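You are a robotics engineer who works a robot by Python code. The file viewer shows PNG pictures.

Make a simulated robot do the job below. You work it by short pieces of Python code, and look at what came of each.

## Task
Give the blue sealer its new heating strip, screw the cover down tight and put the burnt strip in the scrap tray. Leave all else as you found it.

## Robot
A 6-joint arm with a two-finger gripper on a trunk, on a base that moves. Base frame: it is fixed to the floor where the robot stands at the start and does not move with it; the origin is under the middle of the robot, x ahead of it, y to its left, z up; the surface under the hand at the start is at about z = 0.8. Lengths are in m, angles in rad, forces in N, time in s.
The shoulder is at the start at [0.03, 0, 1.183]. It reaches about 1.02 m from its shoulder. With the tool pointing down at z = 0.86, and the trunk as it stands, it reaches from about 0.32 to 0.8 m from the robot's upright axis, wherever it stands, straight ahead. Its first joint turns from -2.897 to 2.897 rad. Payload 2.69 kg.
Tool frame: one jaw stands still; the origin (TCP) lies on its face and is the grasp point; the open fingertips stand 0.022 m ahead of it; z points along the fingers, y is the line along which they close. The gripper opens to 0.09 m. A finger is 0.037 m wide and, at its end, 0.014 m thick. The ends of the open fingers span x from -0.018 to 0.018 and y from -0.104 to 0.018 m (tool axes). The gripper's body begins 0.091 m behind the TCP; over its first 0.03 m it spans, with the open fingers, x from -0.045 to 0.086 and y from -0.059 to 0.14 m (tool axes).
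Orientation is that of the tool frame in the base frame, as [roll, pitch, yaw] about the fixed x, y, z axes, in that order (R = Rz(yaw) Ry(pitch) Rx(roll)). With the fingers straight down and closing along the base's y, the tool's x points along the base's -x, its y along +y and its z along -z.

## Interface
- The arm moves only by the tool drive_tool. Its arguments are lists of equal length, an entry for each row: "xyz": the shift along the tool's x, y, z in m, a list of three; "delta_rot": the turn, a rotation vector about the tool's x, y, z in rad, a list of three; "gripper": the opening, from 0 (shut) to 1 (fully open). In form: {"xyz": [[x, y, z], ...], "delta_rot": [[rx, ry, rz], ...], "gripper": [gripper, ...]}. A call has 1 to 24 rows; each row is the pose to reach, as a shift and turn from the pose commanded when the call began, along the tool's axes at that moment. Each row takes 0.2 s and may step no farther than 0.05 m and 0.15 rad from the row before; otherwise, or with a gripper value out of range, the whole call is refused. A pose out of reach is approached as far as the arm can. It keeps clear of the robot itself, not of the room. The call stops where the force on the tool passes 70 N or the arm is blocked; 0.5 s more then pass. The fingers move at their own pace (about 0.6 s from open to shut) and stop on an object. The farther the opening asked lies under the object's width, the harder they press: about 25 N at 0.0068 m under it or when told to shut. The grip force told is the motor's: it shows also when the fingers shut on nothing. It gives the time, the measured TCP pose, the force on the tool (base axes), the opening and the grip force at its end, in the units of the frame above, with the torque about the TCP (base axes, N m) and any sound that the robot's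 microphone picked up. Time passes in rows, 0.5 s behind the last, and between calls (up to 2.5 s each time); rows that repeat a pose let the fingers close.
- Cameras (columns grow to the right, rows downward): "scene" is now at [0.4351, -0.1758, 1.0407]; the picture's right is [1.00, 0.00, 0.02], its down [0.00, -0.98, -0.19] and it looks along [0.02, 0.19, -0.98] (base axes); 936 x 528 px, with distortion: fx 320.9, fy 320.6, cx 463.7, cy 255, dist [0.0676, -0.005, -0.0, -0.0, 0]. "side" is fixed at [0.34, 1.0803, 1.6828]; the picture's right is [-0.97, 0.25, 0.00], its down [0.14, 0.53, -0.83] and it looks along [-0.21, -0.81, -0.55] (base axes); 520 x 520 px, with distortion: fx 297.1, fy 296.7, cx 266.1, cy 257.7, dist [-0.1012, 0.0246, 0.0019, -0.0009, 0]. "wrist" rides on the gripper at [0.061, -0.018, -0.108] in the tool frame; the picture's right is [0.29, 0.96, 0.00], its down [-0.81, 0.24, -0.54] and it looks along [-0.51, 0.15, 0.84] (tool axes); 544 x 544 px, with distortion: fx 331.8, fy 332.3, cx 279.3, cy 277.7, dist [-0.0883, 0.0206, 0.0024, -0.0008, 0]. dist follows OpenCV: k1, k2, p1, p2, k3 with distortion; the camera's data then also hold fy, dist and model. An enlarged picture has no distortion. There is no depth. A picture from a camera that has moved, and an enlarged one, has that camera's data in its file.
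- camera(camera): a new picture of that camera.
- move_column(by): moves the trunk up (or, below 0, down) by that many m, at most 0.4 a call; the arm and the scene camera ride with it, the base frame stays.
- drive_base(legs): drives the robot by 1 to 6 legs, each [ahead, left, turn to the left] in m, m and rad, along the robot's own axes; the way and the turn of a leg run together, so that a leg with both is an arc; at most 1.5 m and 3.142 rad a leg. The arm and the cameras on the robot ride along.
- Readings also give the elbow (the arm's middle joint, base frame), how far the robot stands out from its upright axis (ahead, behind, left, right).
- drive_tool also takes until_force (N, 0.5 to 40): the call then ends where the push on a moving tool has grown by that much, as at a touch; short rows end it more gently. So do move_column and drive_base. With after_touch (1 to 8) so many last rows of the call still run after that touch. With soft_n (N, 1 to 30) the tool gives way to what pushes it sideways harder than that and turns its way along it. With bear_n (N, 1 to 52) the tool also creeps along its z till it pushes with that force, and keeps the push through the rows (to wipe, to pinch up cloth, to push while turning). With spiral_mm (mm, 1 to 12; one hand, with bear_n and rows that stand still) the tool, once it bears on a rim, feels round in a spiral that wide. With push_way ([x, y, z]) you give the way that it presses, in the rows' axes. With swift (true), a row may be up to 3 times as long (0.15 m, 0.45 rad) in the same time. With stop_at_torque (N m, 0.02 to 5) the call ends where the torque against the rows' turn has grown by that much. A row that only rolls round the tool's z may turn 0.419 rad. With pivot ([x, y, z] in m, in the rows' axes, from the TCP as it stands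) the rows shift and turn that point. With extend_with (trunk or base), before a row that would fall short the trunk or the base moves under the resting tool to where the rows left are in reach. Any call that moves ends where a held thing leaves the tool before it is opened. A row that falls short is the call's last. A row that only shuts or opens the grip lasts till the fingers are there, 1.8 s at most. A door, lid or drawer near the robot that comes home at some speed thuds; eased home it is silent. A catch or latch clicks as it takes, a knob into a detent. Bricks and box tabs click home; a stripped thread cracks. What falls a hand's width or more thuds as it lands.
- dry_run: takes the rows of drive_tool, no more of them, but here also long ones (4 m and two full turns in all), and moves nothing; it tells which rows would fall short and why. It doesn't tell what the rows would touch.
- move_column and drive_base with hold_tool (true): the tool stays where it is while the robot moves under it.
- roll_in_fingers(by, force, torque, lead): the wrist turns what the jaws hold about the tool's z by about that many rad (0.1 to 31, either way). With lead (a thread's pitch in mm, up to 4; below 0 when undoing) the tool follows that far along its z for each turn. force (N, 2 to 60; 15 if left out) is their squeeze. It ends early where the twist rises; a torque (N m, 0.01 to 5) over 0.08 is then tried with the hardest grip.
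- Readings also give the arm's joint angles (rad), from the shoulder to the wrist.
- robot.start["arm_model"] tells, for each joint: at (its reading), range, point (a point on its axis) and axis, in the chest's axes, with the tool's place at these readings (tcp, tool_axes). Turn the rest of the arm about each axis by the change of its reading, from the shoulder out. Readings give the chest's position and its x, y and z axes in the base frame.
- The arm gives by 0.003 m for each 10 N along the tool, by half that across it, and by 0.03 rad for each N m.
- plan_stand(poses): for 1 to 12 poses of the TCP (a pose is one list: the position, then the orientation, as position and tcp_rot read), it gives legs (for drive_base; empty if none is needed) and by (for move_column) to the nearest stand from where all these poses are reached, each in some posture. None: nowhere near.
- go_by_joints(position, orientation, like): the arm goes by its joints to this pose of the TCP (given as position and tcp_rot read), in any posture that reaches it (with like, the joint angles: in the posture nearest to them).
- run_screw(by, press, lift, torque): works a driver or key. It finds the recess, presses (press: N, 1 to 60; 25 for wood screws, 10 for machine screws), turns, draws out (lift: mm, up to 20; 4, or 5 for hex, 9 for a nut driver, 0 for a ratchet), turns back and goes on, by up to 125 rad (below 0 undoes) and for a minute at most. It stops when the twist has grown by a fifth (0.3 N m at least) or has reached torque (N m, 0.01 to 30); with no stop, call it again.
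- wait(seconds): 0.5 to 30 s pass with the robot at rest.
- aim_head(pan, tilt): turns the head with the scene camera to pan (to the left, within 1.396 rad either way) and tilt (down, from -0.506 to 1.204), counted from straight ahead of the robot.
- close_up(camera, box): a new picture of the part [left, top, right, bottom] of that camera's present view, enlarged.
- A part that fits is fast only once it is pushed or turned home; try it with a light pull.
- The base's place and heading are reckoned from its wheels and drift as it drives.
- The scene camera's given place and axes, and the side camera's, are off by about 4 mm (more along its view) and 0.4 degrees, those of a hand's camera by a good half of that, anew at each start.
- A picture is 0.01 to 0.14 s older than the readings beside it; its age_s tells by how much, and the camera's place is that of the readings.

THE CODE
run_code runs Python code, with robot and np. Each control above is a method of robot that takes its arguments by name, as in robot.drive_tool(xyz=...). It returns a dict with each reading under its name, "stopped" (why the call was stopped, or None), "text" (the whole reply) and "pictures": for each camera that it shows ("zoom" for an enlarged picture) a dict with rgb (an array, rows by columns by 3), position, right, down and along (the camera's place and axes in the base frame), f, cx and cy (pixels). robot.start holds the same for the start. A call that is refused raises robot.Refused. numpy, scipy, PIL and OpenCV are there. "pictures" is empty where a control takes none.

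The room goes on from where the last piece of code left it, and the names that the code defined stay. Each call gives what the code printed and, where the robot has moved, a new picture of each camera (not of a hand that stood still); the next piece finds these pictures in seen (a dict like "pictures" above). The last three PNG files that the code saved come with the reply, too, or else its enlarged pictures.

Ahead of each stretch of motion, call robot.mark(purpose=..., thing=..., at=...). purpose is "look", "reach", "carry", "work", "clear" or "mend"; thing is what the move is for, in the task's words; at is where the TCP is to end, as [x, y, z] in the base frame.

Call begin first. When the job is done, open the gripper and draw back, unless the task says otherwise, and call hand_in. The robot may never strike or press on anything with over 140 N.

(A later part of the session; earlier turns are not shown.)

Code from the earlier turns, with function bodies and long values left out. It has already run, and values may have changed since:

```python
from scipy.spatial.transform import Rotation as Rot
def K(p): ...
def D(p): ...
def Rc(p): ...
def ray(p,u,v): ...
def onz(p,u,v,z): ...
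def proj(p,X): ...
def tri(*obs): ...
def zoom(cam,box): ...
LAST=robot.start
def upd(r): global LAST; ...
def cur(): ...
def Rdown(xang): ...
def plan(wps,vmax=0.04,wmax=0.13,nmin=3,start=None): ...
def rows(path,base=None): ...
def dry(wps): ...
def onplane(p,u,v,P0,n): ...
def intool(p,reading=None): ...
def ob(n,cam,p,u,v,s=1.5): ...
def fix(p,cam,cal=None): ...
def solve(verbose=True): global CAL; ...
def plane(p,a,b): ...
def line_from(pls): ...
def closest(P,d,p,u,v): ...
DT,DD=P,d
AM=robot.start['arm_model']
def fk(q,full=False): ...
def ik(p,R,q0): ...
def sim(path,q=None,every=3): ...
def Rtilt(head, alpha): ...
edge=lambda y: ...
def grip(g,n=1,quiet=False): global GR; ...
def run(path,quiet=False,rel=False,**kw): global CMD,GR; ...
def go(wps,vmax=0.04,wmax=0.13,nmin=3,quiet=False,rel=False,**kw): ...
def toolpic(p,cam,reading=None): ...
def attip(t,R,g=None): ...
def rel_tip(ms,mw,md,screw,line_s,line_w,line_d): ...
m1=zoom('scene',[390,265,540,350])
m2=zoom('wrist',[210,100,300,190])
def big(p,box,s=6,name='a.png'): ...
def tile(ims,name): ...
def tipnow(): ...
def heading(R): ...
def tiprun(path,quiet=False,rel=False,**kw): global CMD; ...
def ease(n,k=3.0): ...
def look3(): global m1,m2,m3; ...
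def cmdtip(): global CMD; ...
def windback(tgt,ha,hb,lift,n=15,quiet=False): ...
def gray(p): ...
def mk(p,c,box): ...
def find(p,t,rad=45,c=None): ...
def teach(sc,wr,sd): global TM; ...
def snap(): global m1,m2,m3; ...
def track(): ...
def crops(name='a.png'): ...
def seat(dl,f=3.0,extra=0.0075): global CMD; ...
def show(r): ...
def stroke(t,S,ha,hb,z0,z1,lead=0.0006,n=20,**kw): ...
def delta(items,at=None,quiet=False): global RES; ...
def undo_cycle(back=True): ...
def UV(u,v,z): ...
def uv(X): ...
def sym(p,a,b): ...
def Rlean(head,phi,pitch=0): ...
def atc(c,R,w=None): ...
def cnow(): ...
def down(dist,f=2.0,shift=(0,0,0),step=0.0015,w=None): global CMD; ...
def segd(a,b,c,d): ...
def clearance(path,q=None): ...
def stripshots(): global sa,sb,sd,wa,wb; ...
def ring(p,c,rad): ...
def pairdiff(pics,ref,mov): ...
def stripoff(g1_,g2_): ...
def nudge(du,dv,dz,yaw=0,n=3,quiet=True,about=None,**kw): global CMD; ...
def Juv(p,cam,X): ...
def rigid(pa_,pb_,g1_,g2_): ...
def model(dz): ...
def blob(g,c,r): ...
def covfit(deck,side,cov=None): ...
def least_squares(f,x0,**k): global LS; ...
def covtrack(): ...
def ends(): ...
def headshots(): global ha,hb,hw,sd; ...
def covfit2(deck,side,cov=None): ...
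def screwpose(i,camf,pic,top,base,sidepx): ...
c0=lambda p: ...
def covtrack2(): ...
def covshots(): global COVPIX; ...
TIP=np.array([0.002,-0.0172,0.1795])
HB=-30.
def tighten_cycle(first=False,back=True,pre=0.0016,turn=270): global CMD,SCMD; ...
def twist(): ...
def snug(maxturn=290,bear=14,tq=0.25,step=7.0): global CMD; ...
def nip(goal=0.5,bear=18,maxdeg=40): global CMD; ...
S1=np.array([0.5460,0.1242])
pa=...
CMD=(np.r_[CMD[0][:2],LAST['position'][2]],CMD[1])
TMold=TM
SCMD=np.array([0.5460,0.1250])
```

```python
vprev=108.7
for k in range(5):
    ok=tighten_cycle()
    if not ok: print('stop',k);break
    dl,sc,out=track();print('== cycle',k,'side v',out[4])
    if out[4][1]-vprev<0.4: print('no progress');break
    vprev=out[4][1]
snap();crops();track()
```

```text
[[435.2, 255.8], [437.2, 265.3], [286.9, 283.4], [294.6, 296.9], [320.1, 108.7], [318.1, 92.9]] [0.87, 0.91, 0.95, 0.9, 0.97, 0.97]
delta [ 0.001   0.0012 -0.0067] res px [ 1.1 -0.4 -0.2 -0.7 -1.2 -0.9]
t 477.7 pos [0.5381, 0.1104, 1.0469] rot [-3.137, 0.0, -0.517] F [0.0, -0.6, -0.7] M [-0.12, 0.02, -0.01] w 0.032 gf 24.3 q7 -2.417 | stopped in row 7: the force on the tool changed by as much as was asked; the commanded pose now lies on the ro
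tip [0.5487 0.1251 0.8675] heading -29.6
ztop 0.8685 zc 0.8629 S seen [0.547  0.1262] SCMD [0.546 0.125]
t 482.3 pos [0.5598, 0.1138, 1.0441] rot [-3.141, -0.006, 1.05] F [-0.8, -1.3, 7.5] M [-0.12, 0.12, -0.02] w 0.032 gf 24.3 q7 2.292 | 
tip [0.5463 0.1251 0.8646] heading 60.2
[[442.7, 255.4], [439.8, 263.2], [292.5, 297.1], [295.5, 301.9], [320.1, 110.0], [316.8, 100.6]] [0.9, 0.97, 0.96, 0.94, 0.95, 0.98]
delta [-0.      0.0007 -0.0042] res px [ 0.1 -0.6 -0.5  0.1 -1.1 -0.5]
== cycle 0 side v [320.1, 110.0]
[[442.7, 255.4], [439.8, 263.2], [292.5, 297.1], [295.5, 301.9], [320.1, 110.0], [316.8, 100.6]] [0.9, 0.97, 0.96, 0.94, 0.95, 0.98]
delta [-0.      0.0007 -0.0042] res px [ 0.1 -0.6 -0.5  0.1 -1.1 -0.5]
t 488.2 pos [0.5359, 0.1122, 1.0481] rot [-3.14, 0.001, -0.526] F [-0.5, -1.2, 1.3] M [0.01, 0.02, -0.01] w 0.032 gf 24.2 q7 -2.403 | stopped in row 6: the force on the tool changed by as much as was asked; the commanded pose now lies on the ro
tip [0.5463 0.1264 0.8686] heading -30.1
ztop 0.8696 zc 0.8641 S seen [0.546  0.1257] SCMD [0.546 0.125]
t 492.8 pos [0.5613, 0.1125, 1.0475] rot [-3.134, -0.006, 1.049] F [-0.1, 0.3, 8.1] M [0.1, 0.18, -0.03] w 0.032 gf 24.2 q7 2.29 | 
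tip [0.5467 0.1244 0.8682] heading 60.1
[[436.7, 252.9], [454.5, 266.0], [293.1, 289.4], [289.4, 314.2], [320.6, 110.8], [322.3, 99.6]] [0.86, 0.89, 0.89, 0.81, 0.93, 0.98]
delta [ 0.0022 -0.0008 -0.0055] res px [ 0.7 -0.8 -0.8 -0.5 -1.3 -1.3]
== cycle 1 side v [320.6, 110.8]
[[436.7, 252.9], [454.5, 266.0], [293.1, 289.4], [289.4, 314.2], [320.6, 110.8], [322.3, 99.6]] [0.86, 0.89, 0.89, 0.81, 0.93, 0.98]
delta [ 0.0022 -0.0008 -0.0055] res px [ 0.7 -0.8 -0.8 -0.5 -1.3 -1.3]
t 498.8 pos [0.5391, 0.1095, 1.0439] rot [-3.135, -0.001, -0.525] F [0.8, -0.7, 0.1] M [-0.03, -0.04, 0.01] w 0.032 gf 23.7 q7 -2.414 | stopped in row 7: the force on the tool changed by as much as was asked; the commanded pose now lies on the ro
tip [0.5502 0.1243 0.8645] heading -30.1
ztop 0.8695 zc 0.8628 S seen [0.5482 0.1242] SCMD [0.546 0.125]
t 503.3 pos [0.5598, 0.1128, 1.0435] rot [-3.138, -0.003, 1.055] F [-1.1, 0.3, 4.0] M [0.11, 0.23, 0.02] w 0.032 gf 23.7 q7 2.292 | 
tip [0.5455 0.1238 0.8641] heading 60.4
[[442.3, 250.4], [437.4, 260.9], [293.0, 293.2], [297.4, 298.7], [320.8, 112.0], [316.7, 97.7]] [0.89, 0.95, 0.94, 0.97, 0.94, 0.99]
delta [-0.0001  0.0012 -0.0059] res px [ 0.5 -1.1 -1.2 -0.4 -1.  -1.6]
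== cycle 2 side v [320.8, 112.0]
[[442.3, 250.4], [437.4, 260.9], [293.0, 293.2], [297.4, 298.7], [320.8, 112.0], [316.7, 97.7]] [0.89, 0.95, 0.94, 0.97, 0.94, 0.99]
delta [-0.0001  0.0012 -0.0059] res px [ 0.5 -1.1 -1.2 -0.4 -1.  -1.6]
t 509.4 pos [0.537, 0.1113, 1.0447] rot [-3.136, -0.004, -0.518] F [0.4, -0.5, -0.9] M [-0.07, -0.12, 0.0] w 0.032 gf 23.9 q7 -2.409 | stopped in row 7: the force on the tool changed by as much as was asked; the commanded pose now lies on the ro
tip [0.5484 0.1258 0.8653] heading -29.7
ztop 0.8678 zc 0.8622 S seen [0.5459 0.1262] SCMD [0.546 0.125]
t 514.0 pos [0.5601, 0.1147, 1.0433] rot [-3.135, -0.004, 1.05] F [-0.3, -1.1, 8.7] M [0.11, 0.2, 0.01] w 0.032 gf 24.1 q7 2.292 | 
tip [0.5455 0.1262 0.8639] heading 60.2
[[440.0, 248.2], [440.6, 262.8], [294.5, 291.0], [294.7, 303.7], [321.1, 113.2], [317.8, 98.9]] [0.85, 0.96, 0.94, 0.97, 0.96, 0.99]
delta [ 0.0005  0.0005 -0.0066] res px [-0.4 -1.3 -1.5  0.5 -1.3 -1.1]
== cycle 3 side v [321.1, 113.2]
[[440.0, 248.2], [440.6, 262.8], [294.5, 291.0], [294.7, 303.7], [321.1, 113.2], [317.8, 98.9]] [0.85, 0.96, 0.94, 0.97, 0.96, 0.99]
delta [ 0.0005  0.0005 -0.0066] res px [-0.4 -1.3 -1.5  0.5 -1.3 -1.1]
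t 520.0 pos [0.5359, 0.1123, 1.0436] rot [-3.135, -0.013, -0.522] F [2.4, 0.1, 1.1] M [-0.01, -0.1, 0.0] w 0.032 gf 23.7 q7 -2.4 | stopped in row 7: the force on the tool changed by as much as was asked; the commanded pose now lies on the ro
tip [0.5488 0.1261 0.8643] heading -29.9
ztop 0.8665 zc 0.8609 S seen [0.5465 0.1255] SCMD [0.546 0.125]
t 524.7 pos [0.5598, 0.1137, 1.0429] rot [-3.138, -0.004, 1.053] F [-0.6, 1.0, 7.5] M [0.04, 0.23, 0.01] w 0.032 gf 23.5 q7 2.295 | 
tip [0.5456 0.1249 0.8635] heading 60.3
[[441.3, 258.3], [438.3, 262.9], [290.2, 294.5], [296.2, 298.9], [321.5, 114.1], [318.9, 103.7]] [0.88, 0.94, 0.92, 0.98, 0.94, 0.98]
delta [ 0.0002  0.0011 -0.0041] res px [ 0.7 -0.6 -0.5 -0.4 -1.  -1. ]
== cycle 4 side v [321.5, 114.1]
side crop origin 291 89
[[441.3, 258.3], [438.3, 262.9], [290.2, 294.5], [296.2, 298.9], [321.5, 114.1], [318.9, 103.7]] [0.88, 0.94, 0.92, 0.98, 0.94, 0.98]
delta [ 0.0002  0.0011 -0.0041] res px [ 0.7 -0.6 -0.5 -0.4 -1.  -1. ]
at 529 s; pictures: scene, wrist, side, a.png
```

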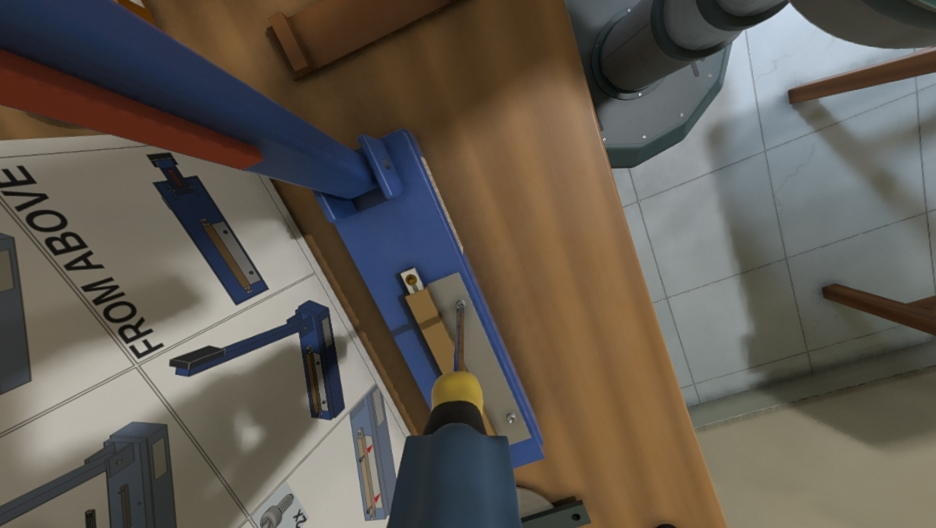

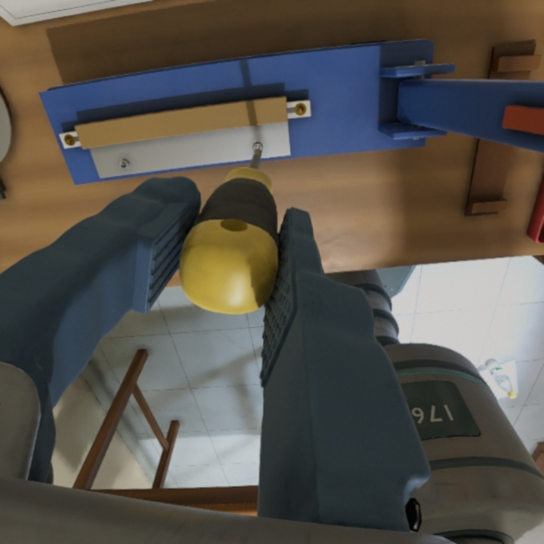

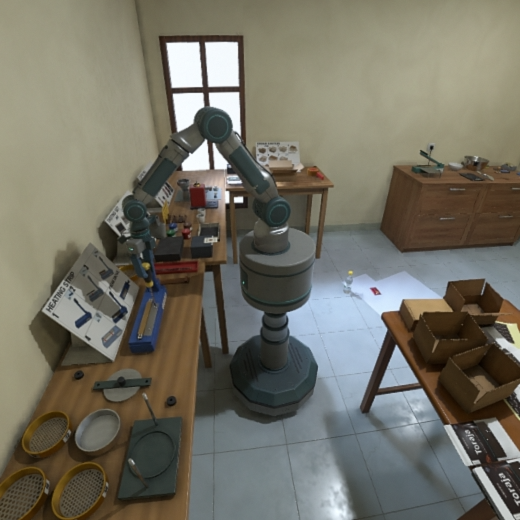

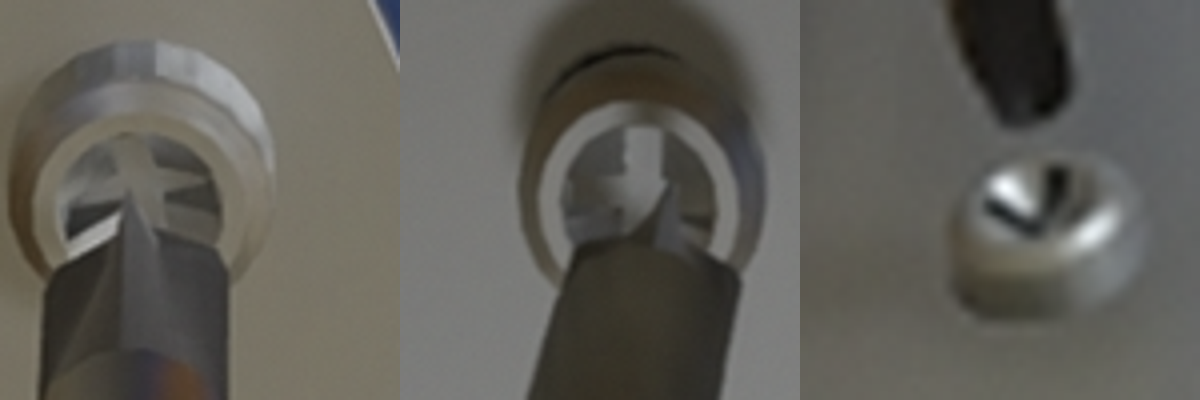

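```python
def snug2(maxturn=290,bear=17,goal=0.43,step=6.5):
    global CMD
    dl,sc,out=track()
    if sc<0.7 or np.linalg.norm(dl[:2])>0.005 or RES>5.5: print('check by eye');return None
    r=seat(dl,f=4);t=cmdtip().copy();h=HB;z=t[2]-0.003;first=True;tq=goal
    while HB-h<maxturn-1:
        pa=[(np.r_[t[:2],z],Rdown(h))]*2 if first else []
        for i in range(24-len(pa)):
            if HB-h>=maxturn-1: break
            h-=step;k=min(1,(i+1)/4) if first else 1;pa.append((np.r_[t[:2]*(1-k)+SCMD*k,z],Rdown(h)))
        r=tiprun(pa,bear_n=bear,stop_at_torque=tq);first=False;print('twist',round(twist(),3));print(r['text'])
        if r['stopped'] or twist()>goal:
            R=Rdown(heading(cur()[1]));CMD=(np.r_[SCMD,z]-R@TIP,R);return True
        tq=max(0.05,goal-max(0,twist()))
    return False
print(snug2())
snap();crops()
```

```text
[[441.3, 258.3], [438.3, 262.9], [290.2, 294.5], [296.2, 298.9], [321.5, 114.1], [318.9, 103.7]] [0.88, 0.94, 0.92, 0.98, 0.94, 0.98]
delta [ 0.0002  0.0011 -0.0041] res px [ 0.7 -0.6 -0.5 -0.4 -1.  -1. ]
t 530.6 pos [0.5362, 0.1121, 1.0461] rot [-3.136, 0.001, -0.522] F [0.6, -0.1, 0.8] M [0.07, -0.01, 0.02] w 0.032 gf 23.6 q7 -2.409 | stopped in row 6: the force on the tool changed by as much as was asked; the commanded pose now lies on the ro
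tip [0.5469 0.127  0.8667] heading -29.9
t 535.8 pos [0.5464, 0.1401, 1.045] rot [-3.136, 0.0, -3.018] F [-0.7, -0.7, 17.4] M [-0.5, 0.09, 0.02] w 0.0315 gf 23.4 q7 0.154 | 
tip [0.5467 0.1218 0.8656] heading -172.9
twist 0.033
clock: 535.8
position: [0.5464, 0.1401, 1.045]
tcp_rot: [-3.136, 0.0, -3.018]
ft_force: [-0.7, -0.7, 17.4]
torque: [-0.5, 0.09, 0.02]
gripper_width: 0.0315
grip_force: 23.4
joint angles: [-0.269, 0.522, 0.0, 1.812, -0.01, 0.808, 0.154]
elbow: [0.2561, 0.0632, 1.5112]
joints allow a turn about the tool's z of: [2.793, -3.142]
trunk travel left (down, up): [-0.251, 0.289]
robot x, y, heading: [0.0009, 0.004, 0.0]
stands out: [0.605, 0.27, 0.27, 0.27]
chest position: [0.0022, 0.0003, 1.1823]
chest axes: [[1.0, 0.0, -0.0017], [0.0, 1.0, -0.0002], [0.0017, 0.0002, 1.0]]
head pan, tilt: [0.0, 0.248]
t 540.9 pos [0.5559, 0.1096, 1.0425] rot [3.141, -0.011, 0.66] F [0.6, -0.2, 13.8] M [0.12, 0.01, 0.12] w 0.0315 gf 23.7 q7 2.683 | 
tip [0.5486 0.1255 0.863 ] heading 37.8
twist 0.129
clock: 540.9
position: [0.5559, 0.1096, 1.0425]
tcp_rot: [3.141, -0.011, 0.66]
ft_force: [0.6, -0.2, 13.8]
torque: [0.12, 0.01, 0.12]
gripper_width: 0.0315
grip_force: 23.7
joint angles: [-0.204, 0.522, 0.0, 1.82, 0.005, 0.787, 2.683]
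elbow: [0.2631, 0.0486, 1.5147]
joints allow a turn about the tool's z of: [0.349, -5.585]
trunk travel left (down, up): [-0.251, 0.289]
robot x, y, heading: [0.0009, 0.004, 0.0]
stands out: [0.664, 0.27, 0.27, 0.27]
chest position: [0.0027, 0.0004, 1.1822]
chest axes: [[1.0, 0.0, -0.0021], [0.0, 1.0, -0.0003], [0.0021, 0.0003, 1.0]]
head pan, tilt: [0.0, 0.248]
False
side crop origin 294 105
at 541 s; pictures: scene, wrist, side, a.png
```

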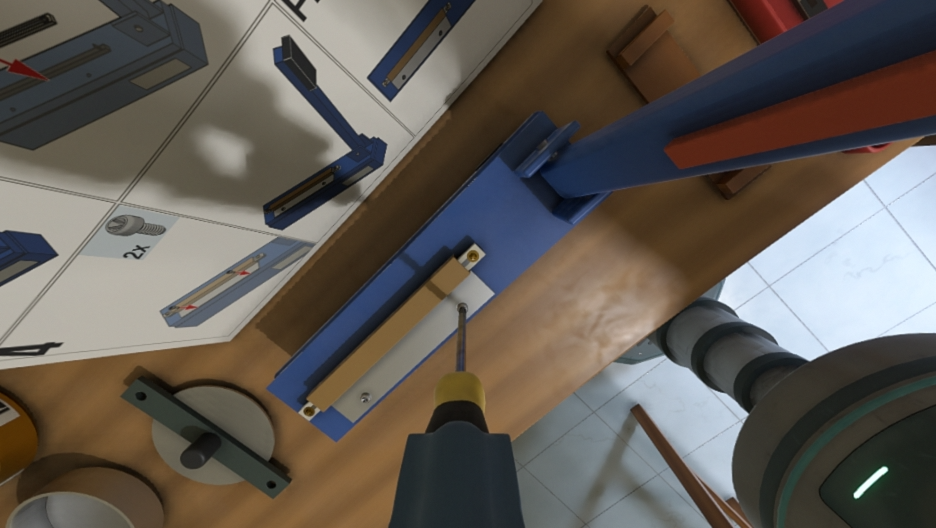

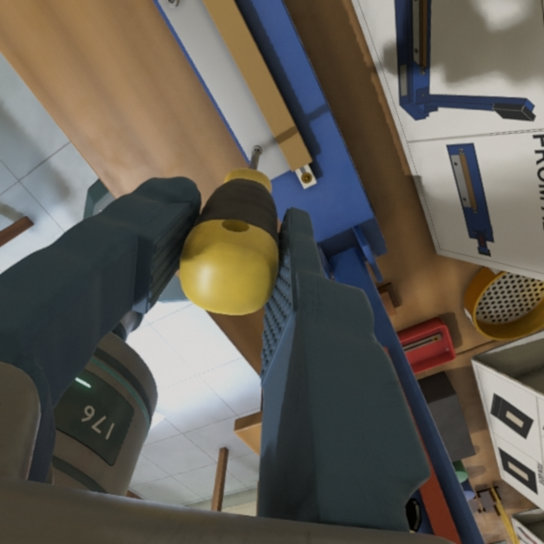

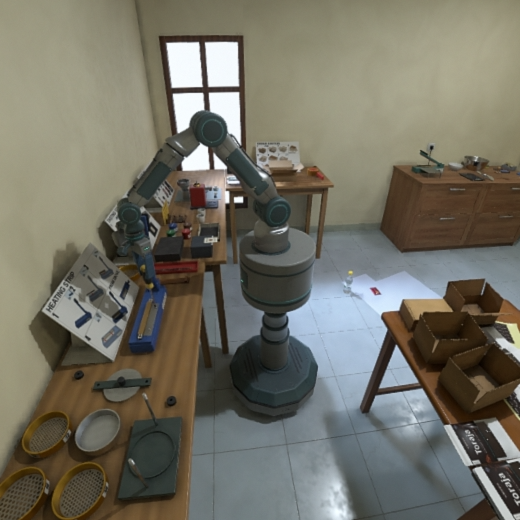

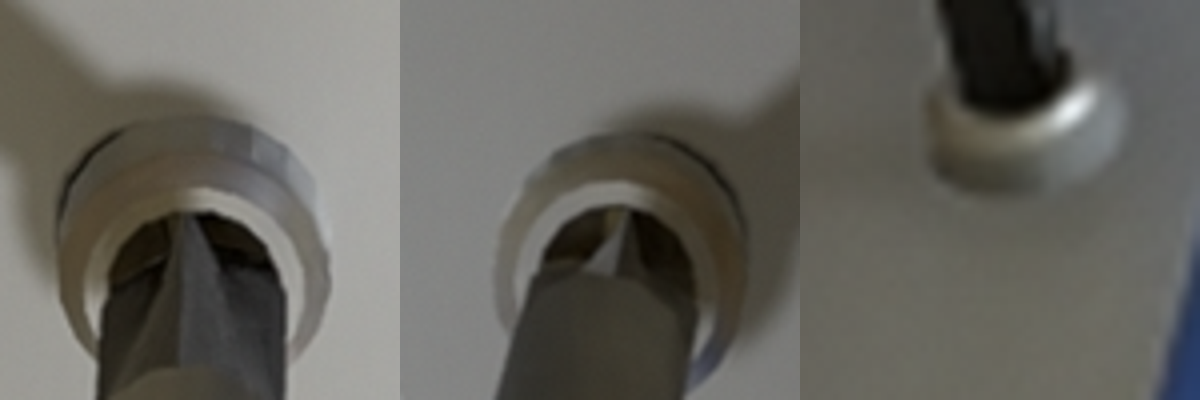

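```python
print(cmdtip(),tipnow(),heading(CMD[1]))
ha=heading(CMD[1])-360
CMD=(np.r_[CMD[0][:2],LAST['position'][2]-0.003],CMD[1])
HB2=ha+93
r=windback(SCMD+[0.0003,0.0005],ha,HB2,0.0125,n=7)
snap();crops();track()
```

```text
[0.546  0.125  0.8636] [0.5486 0.1255 0.863 ] 37.50000000000004
t 543.4 pos [0.5608, 0.135, 1.0472] rot [3.139, -0.001, 2.278] F [-0.5, 0.1, -1.3] M [-0.03, -0.02, -0.02] w 0.0315 gf 23.2 q7 1.11 | 
tip [0.5467 0.1258 0.8677] heading 130.5
side crop origin 296 97
[[487.5, 304.3], [458.1, 296.4], [249.2, 254.9], [280.5, 334.0], [322.5, 114.5], [313.4, 110.1]] [0.37, 0.79, 0.38, 0.88, 0.74, 0.93]
delta [-0.0063 -0.0048 -0.0175] res px [-30.8  -5.8 -15.5  34.8  16.5  17. ]
at 543 s; pictures: scene, wrist, side, a.png
```

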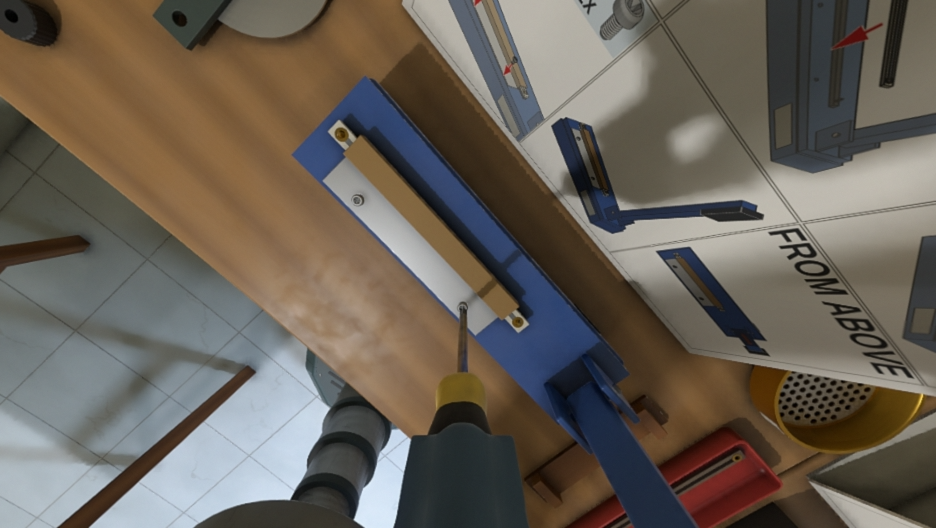

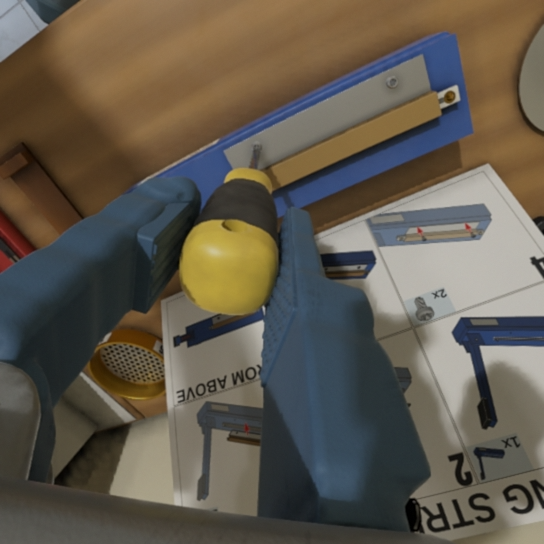

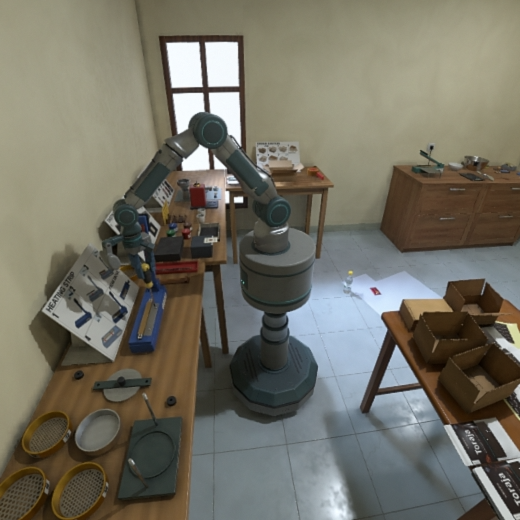

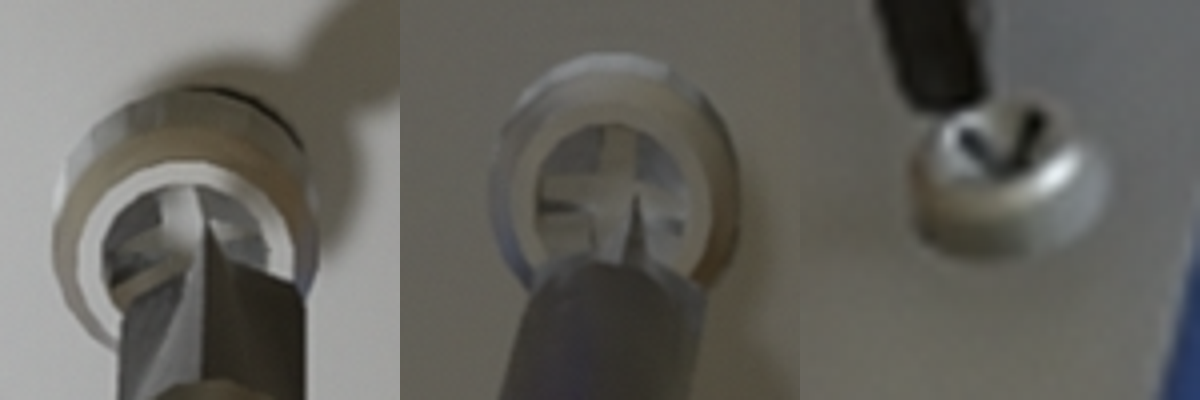

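```python
teach([(451.8,269.3),(458.5,268.5)],[(283,295),(287.5,304.3)],[(321.9,114.5),(314.1,110.1)])
dl,sc,out=track();print(RES,cmdtip(),tipnow())
```

```text
[[451.8, 269.3], [458.5, 268.5], [283.0, 295.0], [287.5, 304.3], [321.9, 114.5], [314.1, 110.1]] [1.0, 1.0, 1.0, 1.0, 1.0, 1.0]
delta [-0.0013 -0.0001 -0.0023] res px [ 0.9 -0.3 -0.5 -1.9 -3.2 -1. ]
3.210800285983731 [0.5463 0.1255 0.8725] [0.5467 0.1258 0.8677]
at 543 s; pictures: none, as the robot has not moved
```

```python
CMD=(np.r_[CMD[0][:2],LAST['position'][2]],CMD[1])
r=seat(dl,f=4);t=cmdtip().copy();z=t[2]-0.003
pa=[(np.r_[t[:2],z],Rdown(HB2))]*2+[(np.r_[t[:2],z],Rdown(HB2-3.5*(i+1))) for i in range(18)]
r=tiprun(pa,bear_n=18,stop_at_torque=0.5);print('twist',round(twist(),3));print(r['text'])
snap();crops()
```

```text
t 545.5 pos [0.5611, 0.1351, 1.0409] rot [-3.14, -0.004, 2.281] F [-0.1, 0.6, 0.7] M [0.01, -0.02, 0.0] w 0.0315 gf 23.6 q7 1.107 | stopped in row 7: the force on the tool changed by as much as was asked; the commanded pose now lies on the ro
tip [0.5461 0.1258 0.8614] heading 130.7
t 552.5 pos [0.5633, 0.1206, 1.0421] rot [-3.142, -0.004, 1.506] F [-0.5, -1.0, 1.6] M [-0.03, 0.02, 0.07] w 0.0315 gf 23.0 q7 1.852 | stopped in row 16: the torque grew by the amount asked; the commanded pose is now the measured one
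tip [0.5464 0.1244 0.8626] heading 86.3
twist 0.051
clock: 552.5
position: [0.5633, 0.1206, 1.0421]
tcp_rot: [-3.142, -0.004, 1.506]
ft_force: [-0.5, -1.0, 1.6]
torque: [-0.03, 0.02, 0.07]
gripper_width: 0.0315
grip_force: 23.0
joint angles: [-0.222, 0.541, 0.0, 1.784, 0.005, 0.812, 1.852]
elbow: [0.2659, 0.0533, 1.5092]
joints allow a turn about the tool's z of: [1.047, -4.712]
trunk travel left (down, up): [-0.251, 0.289]
robot x, y, heading: [0.0009, 0.004, 0.0]
stands out: [0.685, 0.27, 0.27, 0.27]
chest position: [0.0041, -0.0001, 1.1816]
chest axes: [[1.0, -0.0001, -0.003], [0.0001, 1.0, -0.0006], [0.003, 0.0006, 1.0]]
head pan, tilt: [0.0, 0.248]
stopped in row 16: the torque grew by the amount asked; the commanded pose is now the measured one
side crop origin 300 103
at 552 s; pictures: scene, wrist, side, a.png
```

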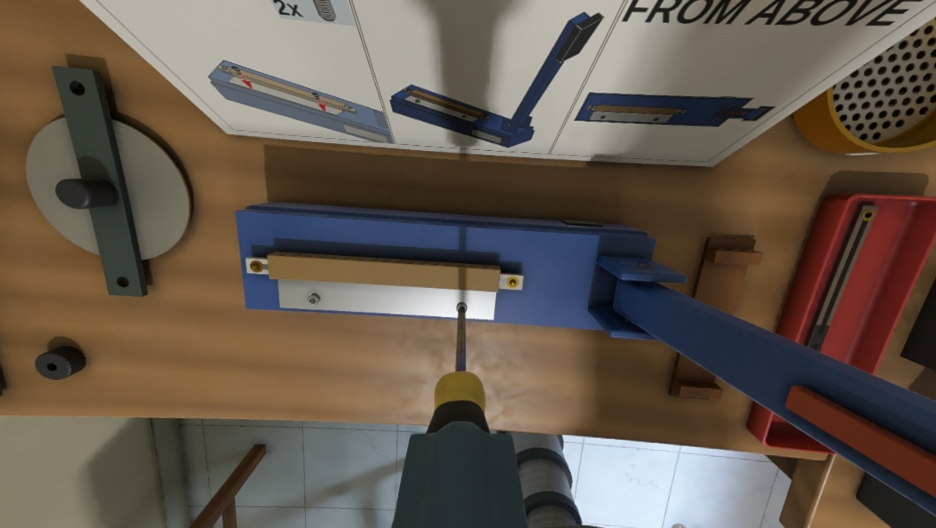

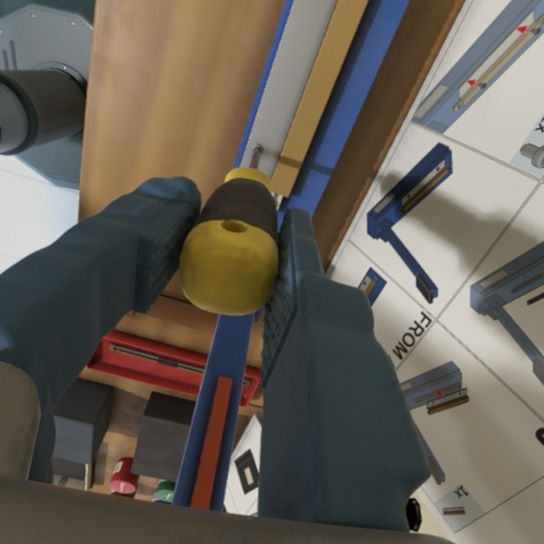

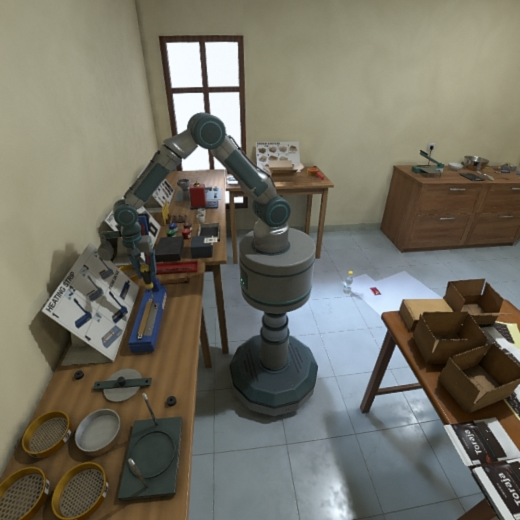

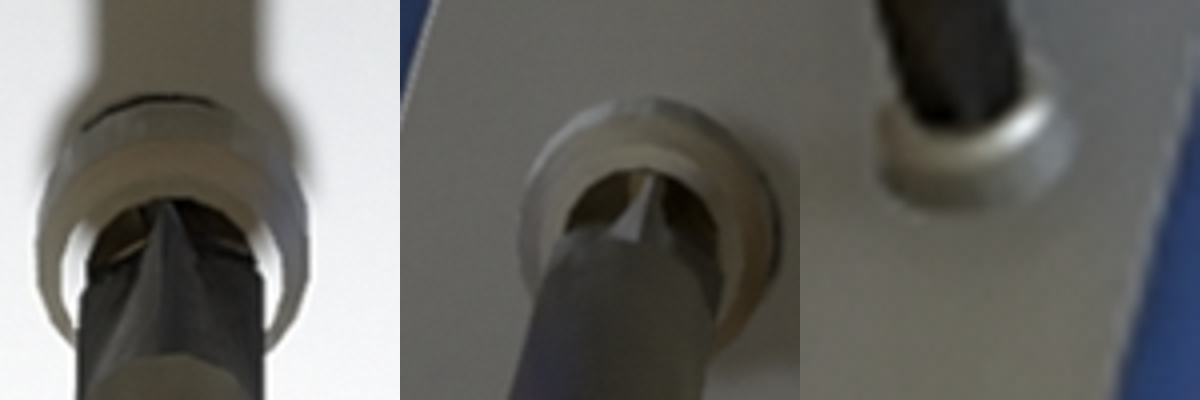

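```python
for j in robot.start['arm_model']['joints'] if 'joints' in robot.start['arm_model'] else []: print(j)
sc=fix(seen['scene'],'scene')
for nm,px,z in [('rack near corner',(672,397),0.80),('rack far corner',(708,238),0.80),('rack near corner2',(720,400),0.80),('edge',(250,418),.80),('edge',(600,438),.80),('edge',(750,454),.80),('knob',(72,360),.80),('knobtop',(52,366),.82),('bar end',(128,295),.82),('sealer corner',(247,308),.8607),('sealer corner',(590,328),.8607)]:
    print(nm,onz(sc,*px,z) if onz.__code__.co_argcount==4 else onz(sc,px,z))
print(DT,DD)
Rf=Rtilt(-101.1,16);print(Rf)
```

```text
rack near corner [ 0.4065 -0.0912  0.8   ]
rack far corner [ 0.5792 -0.1102  0.8   ]
rack near corner2 [ 0.402  -0.1395  0.8   ]
edge [0.4077 0.3667 0.8   ]
edge [ 0.3567 -0.0173  0.8   ]
edge [ 0.3345 -0.1755  0.8   ]
knob [0.4929 0.5207 0.8   ]
knobtop [0.4988 0.513  0.82  ]
bar end [0.5635 0.4285 0.82  ]
sealer corner [0.5587 0.2991 0.8607]
sealer corner [0.5228 0.0188 0.8607]
[ 0.4144 -0.0249  0.8032] [-0.1919 -0.9792 -0.0666]
[[-0.0531 -0.9813 -0.1851]
 [-0.2705  0.1925 -0.9433]
 [ 0.9613  0.     -0.2756]]
at 552 s; pictures: none, as the robot has not moved
```

```python
print(AM['range'])
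CMD=None;t0=cmdtip().copy();h0=heading(CMD[1])-360
HF=-101.1;AL=16
axt=Rdown(HF)[:,1]
def RR(h,alpha): return Rot.from_rotvec(axt*np.radians(90-alpha)).as_matrix()@Rdown(h)
print(np.abs(RR(HF,AL)-Rf).max())
tF=np.array([0.4155,-0.020,0.809])
wps=[attip(t0+[0,0,.022],Rdown(h0),0.0),attip([0.515,0.135,0.905],RR(h0+35,87)),attip([0.475,0.13,0.90],RR(h0+100,72)),attip([0.445,0.075,0.875],RR(h0+150,48)),attip([0.422,0.005,0.84],RR(HF-3,26)),attip(tF,RR(HF,AL))]
path=plan(wps,0.035,0.135,start=CMD)
print(len(path));q=sim(path,every=2);clearance(path)
for p,R,g in path[::2]: print('tip',(p+R@TIP).round(3),'head',(p+R@[0,.1,-.12]).round(3),'body',(p+R@[0,-.035,-.11]).round(3))
pe=path[-1][0].copy();pe[2]=0.8245
q2=ik(pe,Rf,q);print('final',pe,q2.round(2),[x.round(3) for x in fk(q2,True)[2]])
dry([w[:2] for w in wps]+[(pe,Rf)])
```

```text
[[-2.86234, 2.86234], [-1.46608, 2.05949], [0.0, 0.0], [0.03491, 2.56563], [-2.86234, 2.86234], [-2.00713, 2.00713], [-3.00197, 3.00197]]
1.1102230246251565e-16
29
0 [0.563 0.121 1.061] [-0.22  0.52  0.    1.76  0.    0.86  1.85] wrist [0.563 0.121 1.299] elbow [0.26 0.05 1.51]
2 [0.556 0.13  1.077] [-0.25  0.49  0.    1.76 -0.02  0.9   1.65] wrist [0.557 0.135 1.315] elbow [0.25 0.06 1.52]
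4 [0.539 0.145 1.083] [-0.29  0.46  0.    1.79 -0.04  0.91  1.46] wrist [0.541 0.155 1.321] elbow [0.24 0.07 1.53]
6 [0.526 0.159 1.083] [-0.34  0.46  0.    1.79 -0.08  0.94  1.26] wrist [0.534 0.177 1.32 ] elbow [0.24 0.07 1.53]
8 [0.515 0.173 1.081] [-0.39  0.48  0.    1.77 -0.12  0.99  1.09] wrist [0.529 0.204 1.316] elbow [0.24 0.09 1.52]
10 [0.504 0.187 1.077] [-0.44  0.5   0.    1.76 -0.16  1.03  0.91] wrist [0.522 0.232 1.31 ] elbow [0.24 0.1  1.52]
12 [0.494 0.197 1.071] [-0.49  0.52  0.    1.76 -0.21  1.06  0.73] wrist [0.512 0.257 1.301] elbow [0.24 0.11 1.52]
14 [0.485 0.201 1.065] [-0.53  0.53  0.    1.78 -0.27  1.07  0.55] wrist [0.5   0.275 1.29 ] elbow [0.24 0.12 1.51]
16 [0.476 0.201 1.054] [-0.56  0.59  0.    1.74 -0.31  1.17  0.37] wrist [0.504 0.298 1.27 ] elbow [0.25 0.14 1.5 ]
18 [0.468 0.202 1.039] [-0.6   0.65  0.    1.71 -0.36  1.24  0.2 ] wrist [0.503 0.322 1.241] elbow [0.26 0.16 1.48]
20 [0.46  0.202 1.018] [-0.64  0.72  0.    1.69 -0.43  1.29  0.05] wrist [0.494 0.345 1.205] elbow [0.27 0.18 1.46]
22 [0.451 0.2   0.991] [-0.68  0.82  0.    1.66 -0.49  1.36 -0.09] wrist [0.486 0.368 1.155] elbow [0.28 0.21 1.43]
24 [0.441 0.18  0.947] [-0.69  0.98  0.    1.62 -0.55  1.45 -0.19] wrist [0.483 0.376 1.075] elbow [0.31 0.23 1.37]
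26 [0.434 0.161 0.891] [-0.7   1.18  0.    1.53 -0.62  1.54 -0.24] wrist [0.477 0.378 0.978] elbow [0.33 0.25 1.3 ]
28 [0.432 0.153 0.857] [-0.7   1.3   0.    1.44 -0.64  1.61 -0.24] wrist [0.476 0.378 0.922] elbow [0.34 0.26 1.25]
max joint step 0.106
lever clearance {'forearm': (0.17, 0), 'wrist': (0.136, 0), 'body': (0.135, 0), 'head': (0.138, 0), 'neck': (0.169, 0), 'cam': (0.208, 28), 'finger': (0.101, 0)} max dq 0.11 q end [-0.7   1.3   0.    1.44 -0.64  1.61 -0.24]
tip [0.546 0.124 0.882] head [0.663 0.114 1.181] body [0.528 0.123 1.171]
tip [0.537 0.126 0.898] head [0.655 0.15  1.196] body [0.522 0.126 1.187]
tip [0.52  0.133 0.904] head [0.631 0.192 1.2  ] body [0.508 0.135 1.194]
tip [0.506 0.135 0.906] head [0.607 0.231 1.195] body [0.503 0.145 1.196]
tip [0.492 0.137 0.906] head [0.581 0.269 1.185] body [0.501 0.16  1.195]
tip [0.483 0.138 0.905] head [0.549 0.301 1.174] body [0.5   0.176 1.192]
tip [0.477 0.136 0.903] head [0.514 0.323 1.161] body [0.498 0.191 1.186]
tip [0.473 0.129 0.9  ] head [0.479 0.333 1.149] body [0.497 0.202 1.18 ]
tip [0.459 0.113 0.898] head [0.453 0.337 1.129] body [0.502 0.216 1.166]
tip [0.45  0.098 0.892] head [0.427 0.336 1.107] body [0.504 0.231 1.144]
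tip [0.446 0.083 0.883] head [0.401 0.331 1.082] body [0.502 0.248 1.115]
tip [0.438 0.064 0.872] head [0.38  0.325 1.051] body [0.498 0.263 1.075]
tip [0.425 0.026 0.854] head [0.367 0.307 0.999] body [0.494 0.261 1.01 ]
tip [ 0.418 -0.007  0.828] head [0.358 0.291 0.933] body [0.488 0.254 0.932]
tip [ 0.415 -0.02   0.809] head [0.356 0.286 0.89 ] body [0.487 0.25  0.887]
final [0.4319 0.1532 0.8245] [-0.7   1.37  0.    1.38 -0.64  1.6  -0.24] [array([0.031, 0.001, 1.009]), array([0.031, 0.002, 1.182]), array([0.122, 0.079, 1.206]), array([0.341, 0.264, 1.222]), array([0.403, 0.316, 1.126]), array([0.476, 0.378, 0.89 ]), array([0.463, 0.312, 0.871])]
every row is in reach
at 552 s; pictures: scene, wrist, side
```

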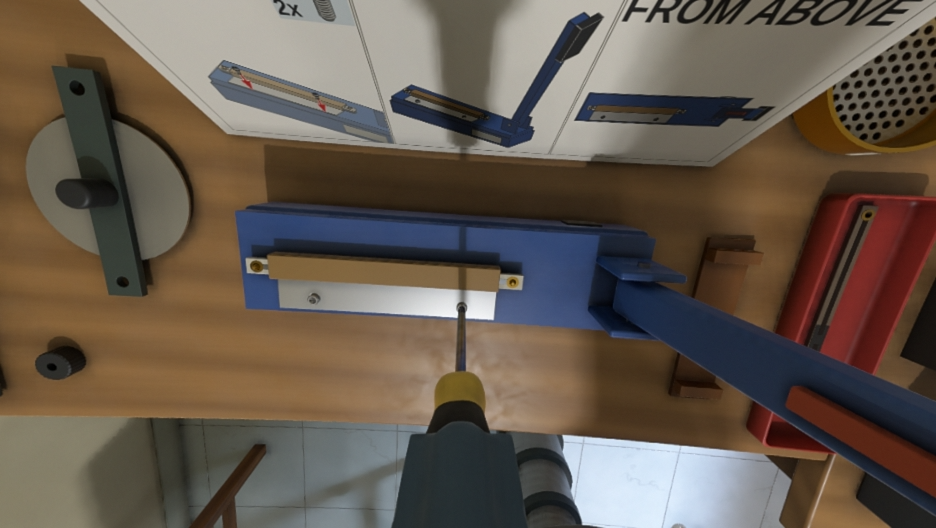

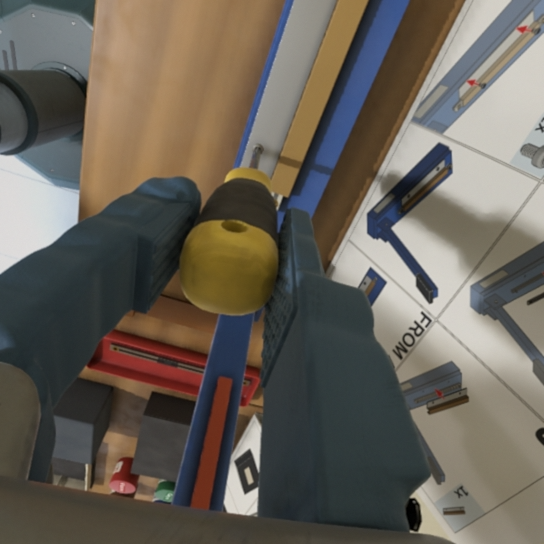

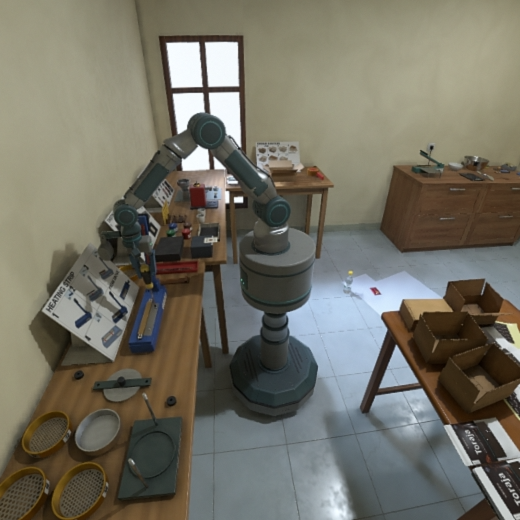

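```python
robot.mark(purpose='carry',thing='screwdriver, back to its place on the table',at=pe.tolist())
path2=[attip(t0+[0,0,.007],Rdown(h0+0.5),0.0)]+plan(wps,0.04,0.145,start=CMD)
print(len(path2),max(Rot.from_matrix(a[1].T@b[1]).magnitude() for a,b in zip(path2,path2[1:])))
try:
    r=run(path2)
except robot.Refused as e:
    print('refused',e)
    if np.linalg.norm(tipnow()-t0)<0.003:
        r=run([attip(t0+[0,0,.007],Rdown(h0+0.5),0.0)]+path)
print(tipnow())
z1=zoom('side',[110,270,230,390])
```

```text
28 0.13928962251093885
t 559.0 pos [0.4327, 0.1541, 0.8549] rot [-3.13, -1.287, -1.774] F [-0.7, -0.4, -0.8] M [0.03, -0.01, 0.01] w 0.0315 gf 23.4 q7 -0.237 | 
[ 0.4167 -0.0189  0.8066]
at 559 s; pictures: scene, wrist, side, 611_zoom.png
```

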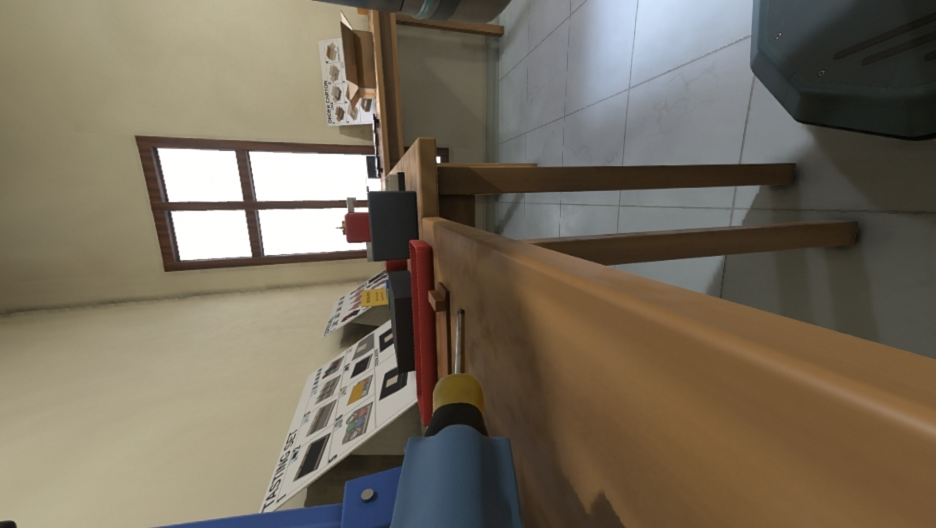

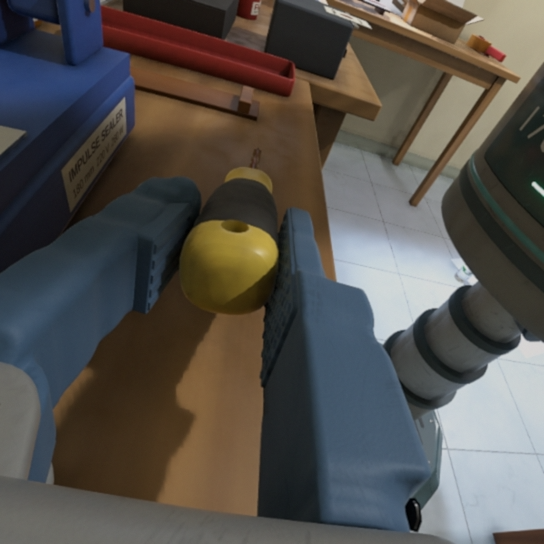

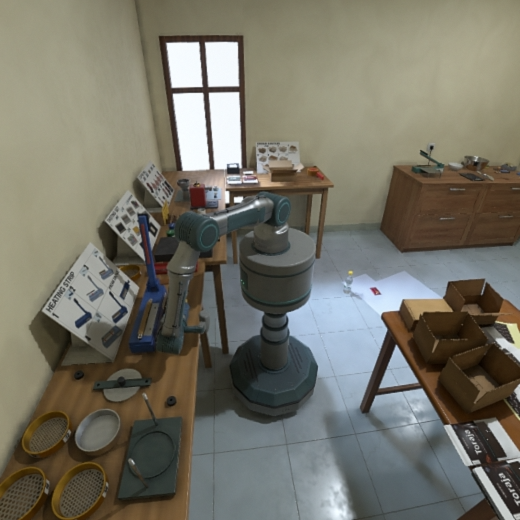

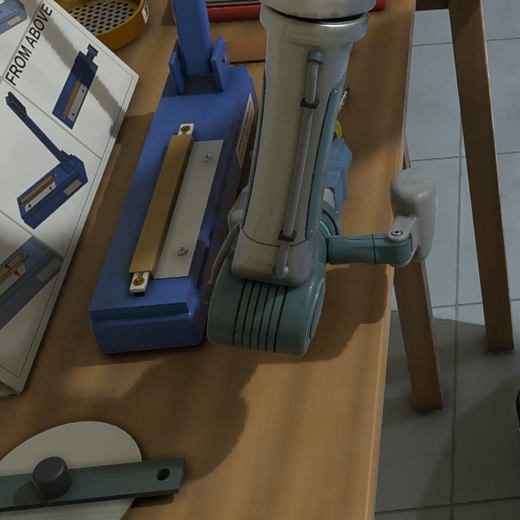

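```python
pe=np.array([0.4322,0.1545,0.8262])
r=go([(pe,Rtilt(HF,15),0.0)],vmax=0.006,until_force=7)
print(r['text'])
z1=zoom('side',[110,270,230,390])
```

```text
t 560.9 pos [0.4326, 0.1558, 0.8245] rot [-3.135, -1.31, -1.771] F [-0.4, -0.1, 0.7] M [0.0, 0.02, -0.04] w 0.0315 gf 22.6 q7 -0.236 | 
clock: 560.9
position: [0.4326, 0.1558, 0.8245]
tcp_rot: [-3.135, -1.31, -1.771]
ft_force: [-0.4, -0.1, 0.7]
torque: [0.0, 0.02, -0.04]
gripper_width: 0.0315
grip_force: 22.6
joint angles: [-0.705, 1.381, 0.0, 1.372, -0.646, 1.616, -0.236]
elbow: [0.3363, 0.2612, 1.2223]
joints allow a turn about the tool's z of: [3.142, -2.618]
trunk travel left (down, up): [-0.251, 0.289]
robot x, y, heading: [0.0009, 0.004, 0.0]
stands out: [0.532, 0.27, 0.435, 0.27]
chest position: [0.0039, 0.0031, 1.1822]
chest axes: [[1.0, 0.0, -0.003], [0.0, 1.0, -0.0021], [0.003, 0.0021, 1.0]]
head pan, tilt: [0.0, 0.248]
at 561 s; pictures: scene, wrist, side, 614_zoom.png
```

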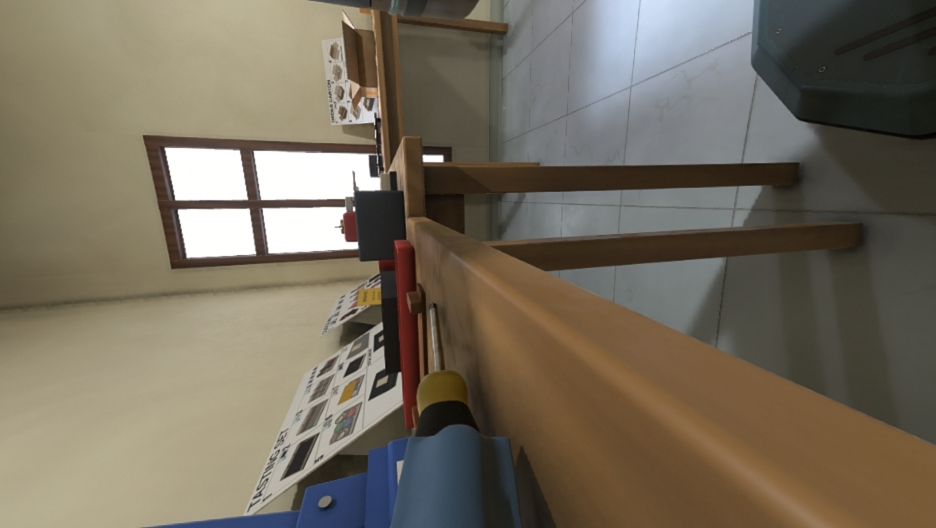

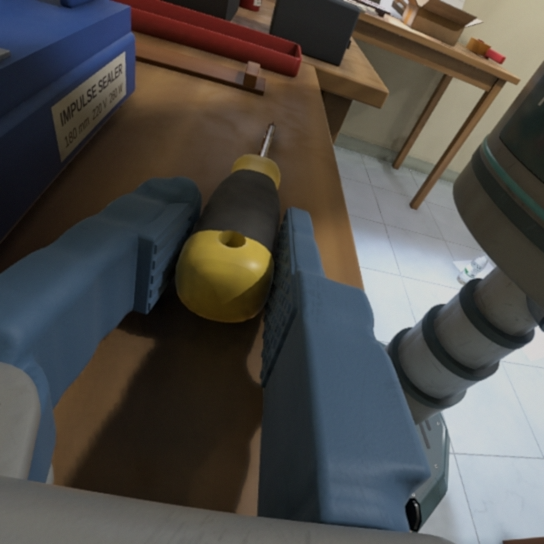

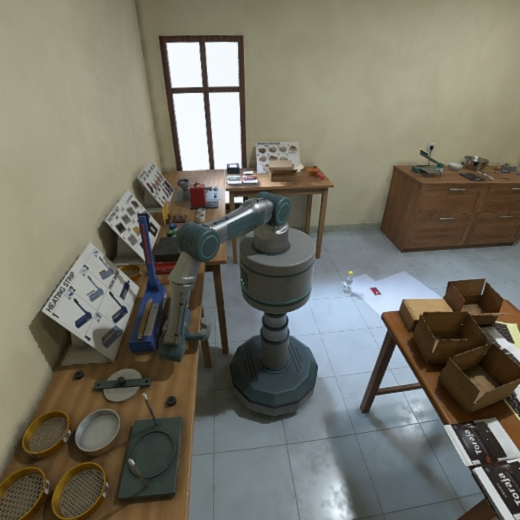

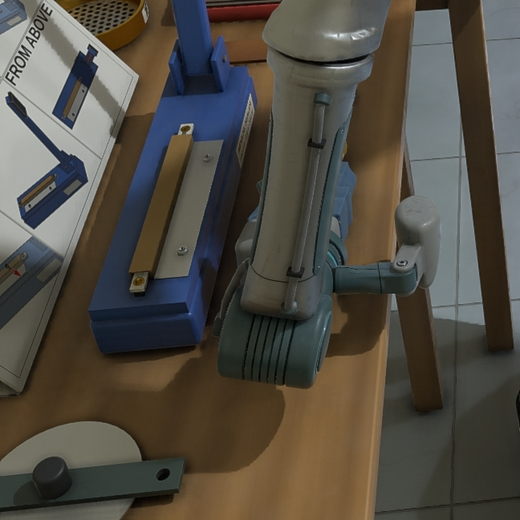

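```python
p0,R0=CMD
robot.mark(purpose='clear',thing='screwdriver',at=(p0+R0[:,1]*0.005).tolist())
ws=[0.028,0.0315,0.0315,0.0346,0.0346,0.0346,0.038,0.042,0.047,0.047]
sh=[0,0,0,0,0,0,0.001,0.003,0.005,0.005]
r=run([(p0+R0[:,1]*s,R0,w/0.09) for w,s in zip(ws,sh)])
print(r['text'])
```

```text
t 563.1 pos [0.4275, 0.1566, 0.8252] rot [3.133, -1.302, -1.755] F [-0.2, 0.4, 0.4] M [0.03, -0.03, -0.04] w 0.0464 gf 0.1 q7 -0.232 | 
clock: 563.1
position: [0.4275, 0.1566, 0.8252]
tcp_rot: [3.133, -1.302, -1.755]
ft_force: [-0.2, 0.4, 0.4]
torque: [0.03, -0.03, -0.04]
gripper_width: 0.0464
grip_force: 0.1
joint angles: [-0.712, 1.374, 0.0, 1.386, -0.637, 1.607, -0.232]
elbow: [0.3412, 0.263, 1.2235]
joints allow a turn about the tool's z of: [3.142, -2.618]
trunk travel left (down, up): [-0.251, 0.289]
robot x, y, heading: [0.0009, 0.004, 0.0]
stands out: [0.528, 0.27, 0.437, 0.27]
chest position: [0.0039, 0.0032, 1.1821]
chest axes: [[1.0, 0.0, -0.003], [0.0, 1.0, -0.0022], [0.003, 0.0022, 1.0]]
head pan, tilt: [0.0, 0.248]
at 563 s; pictures: scene, wrist, side
```

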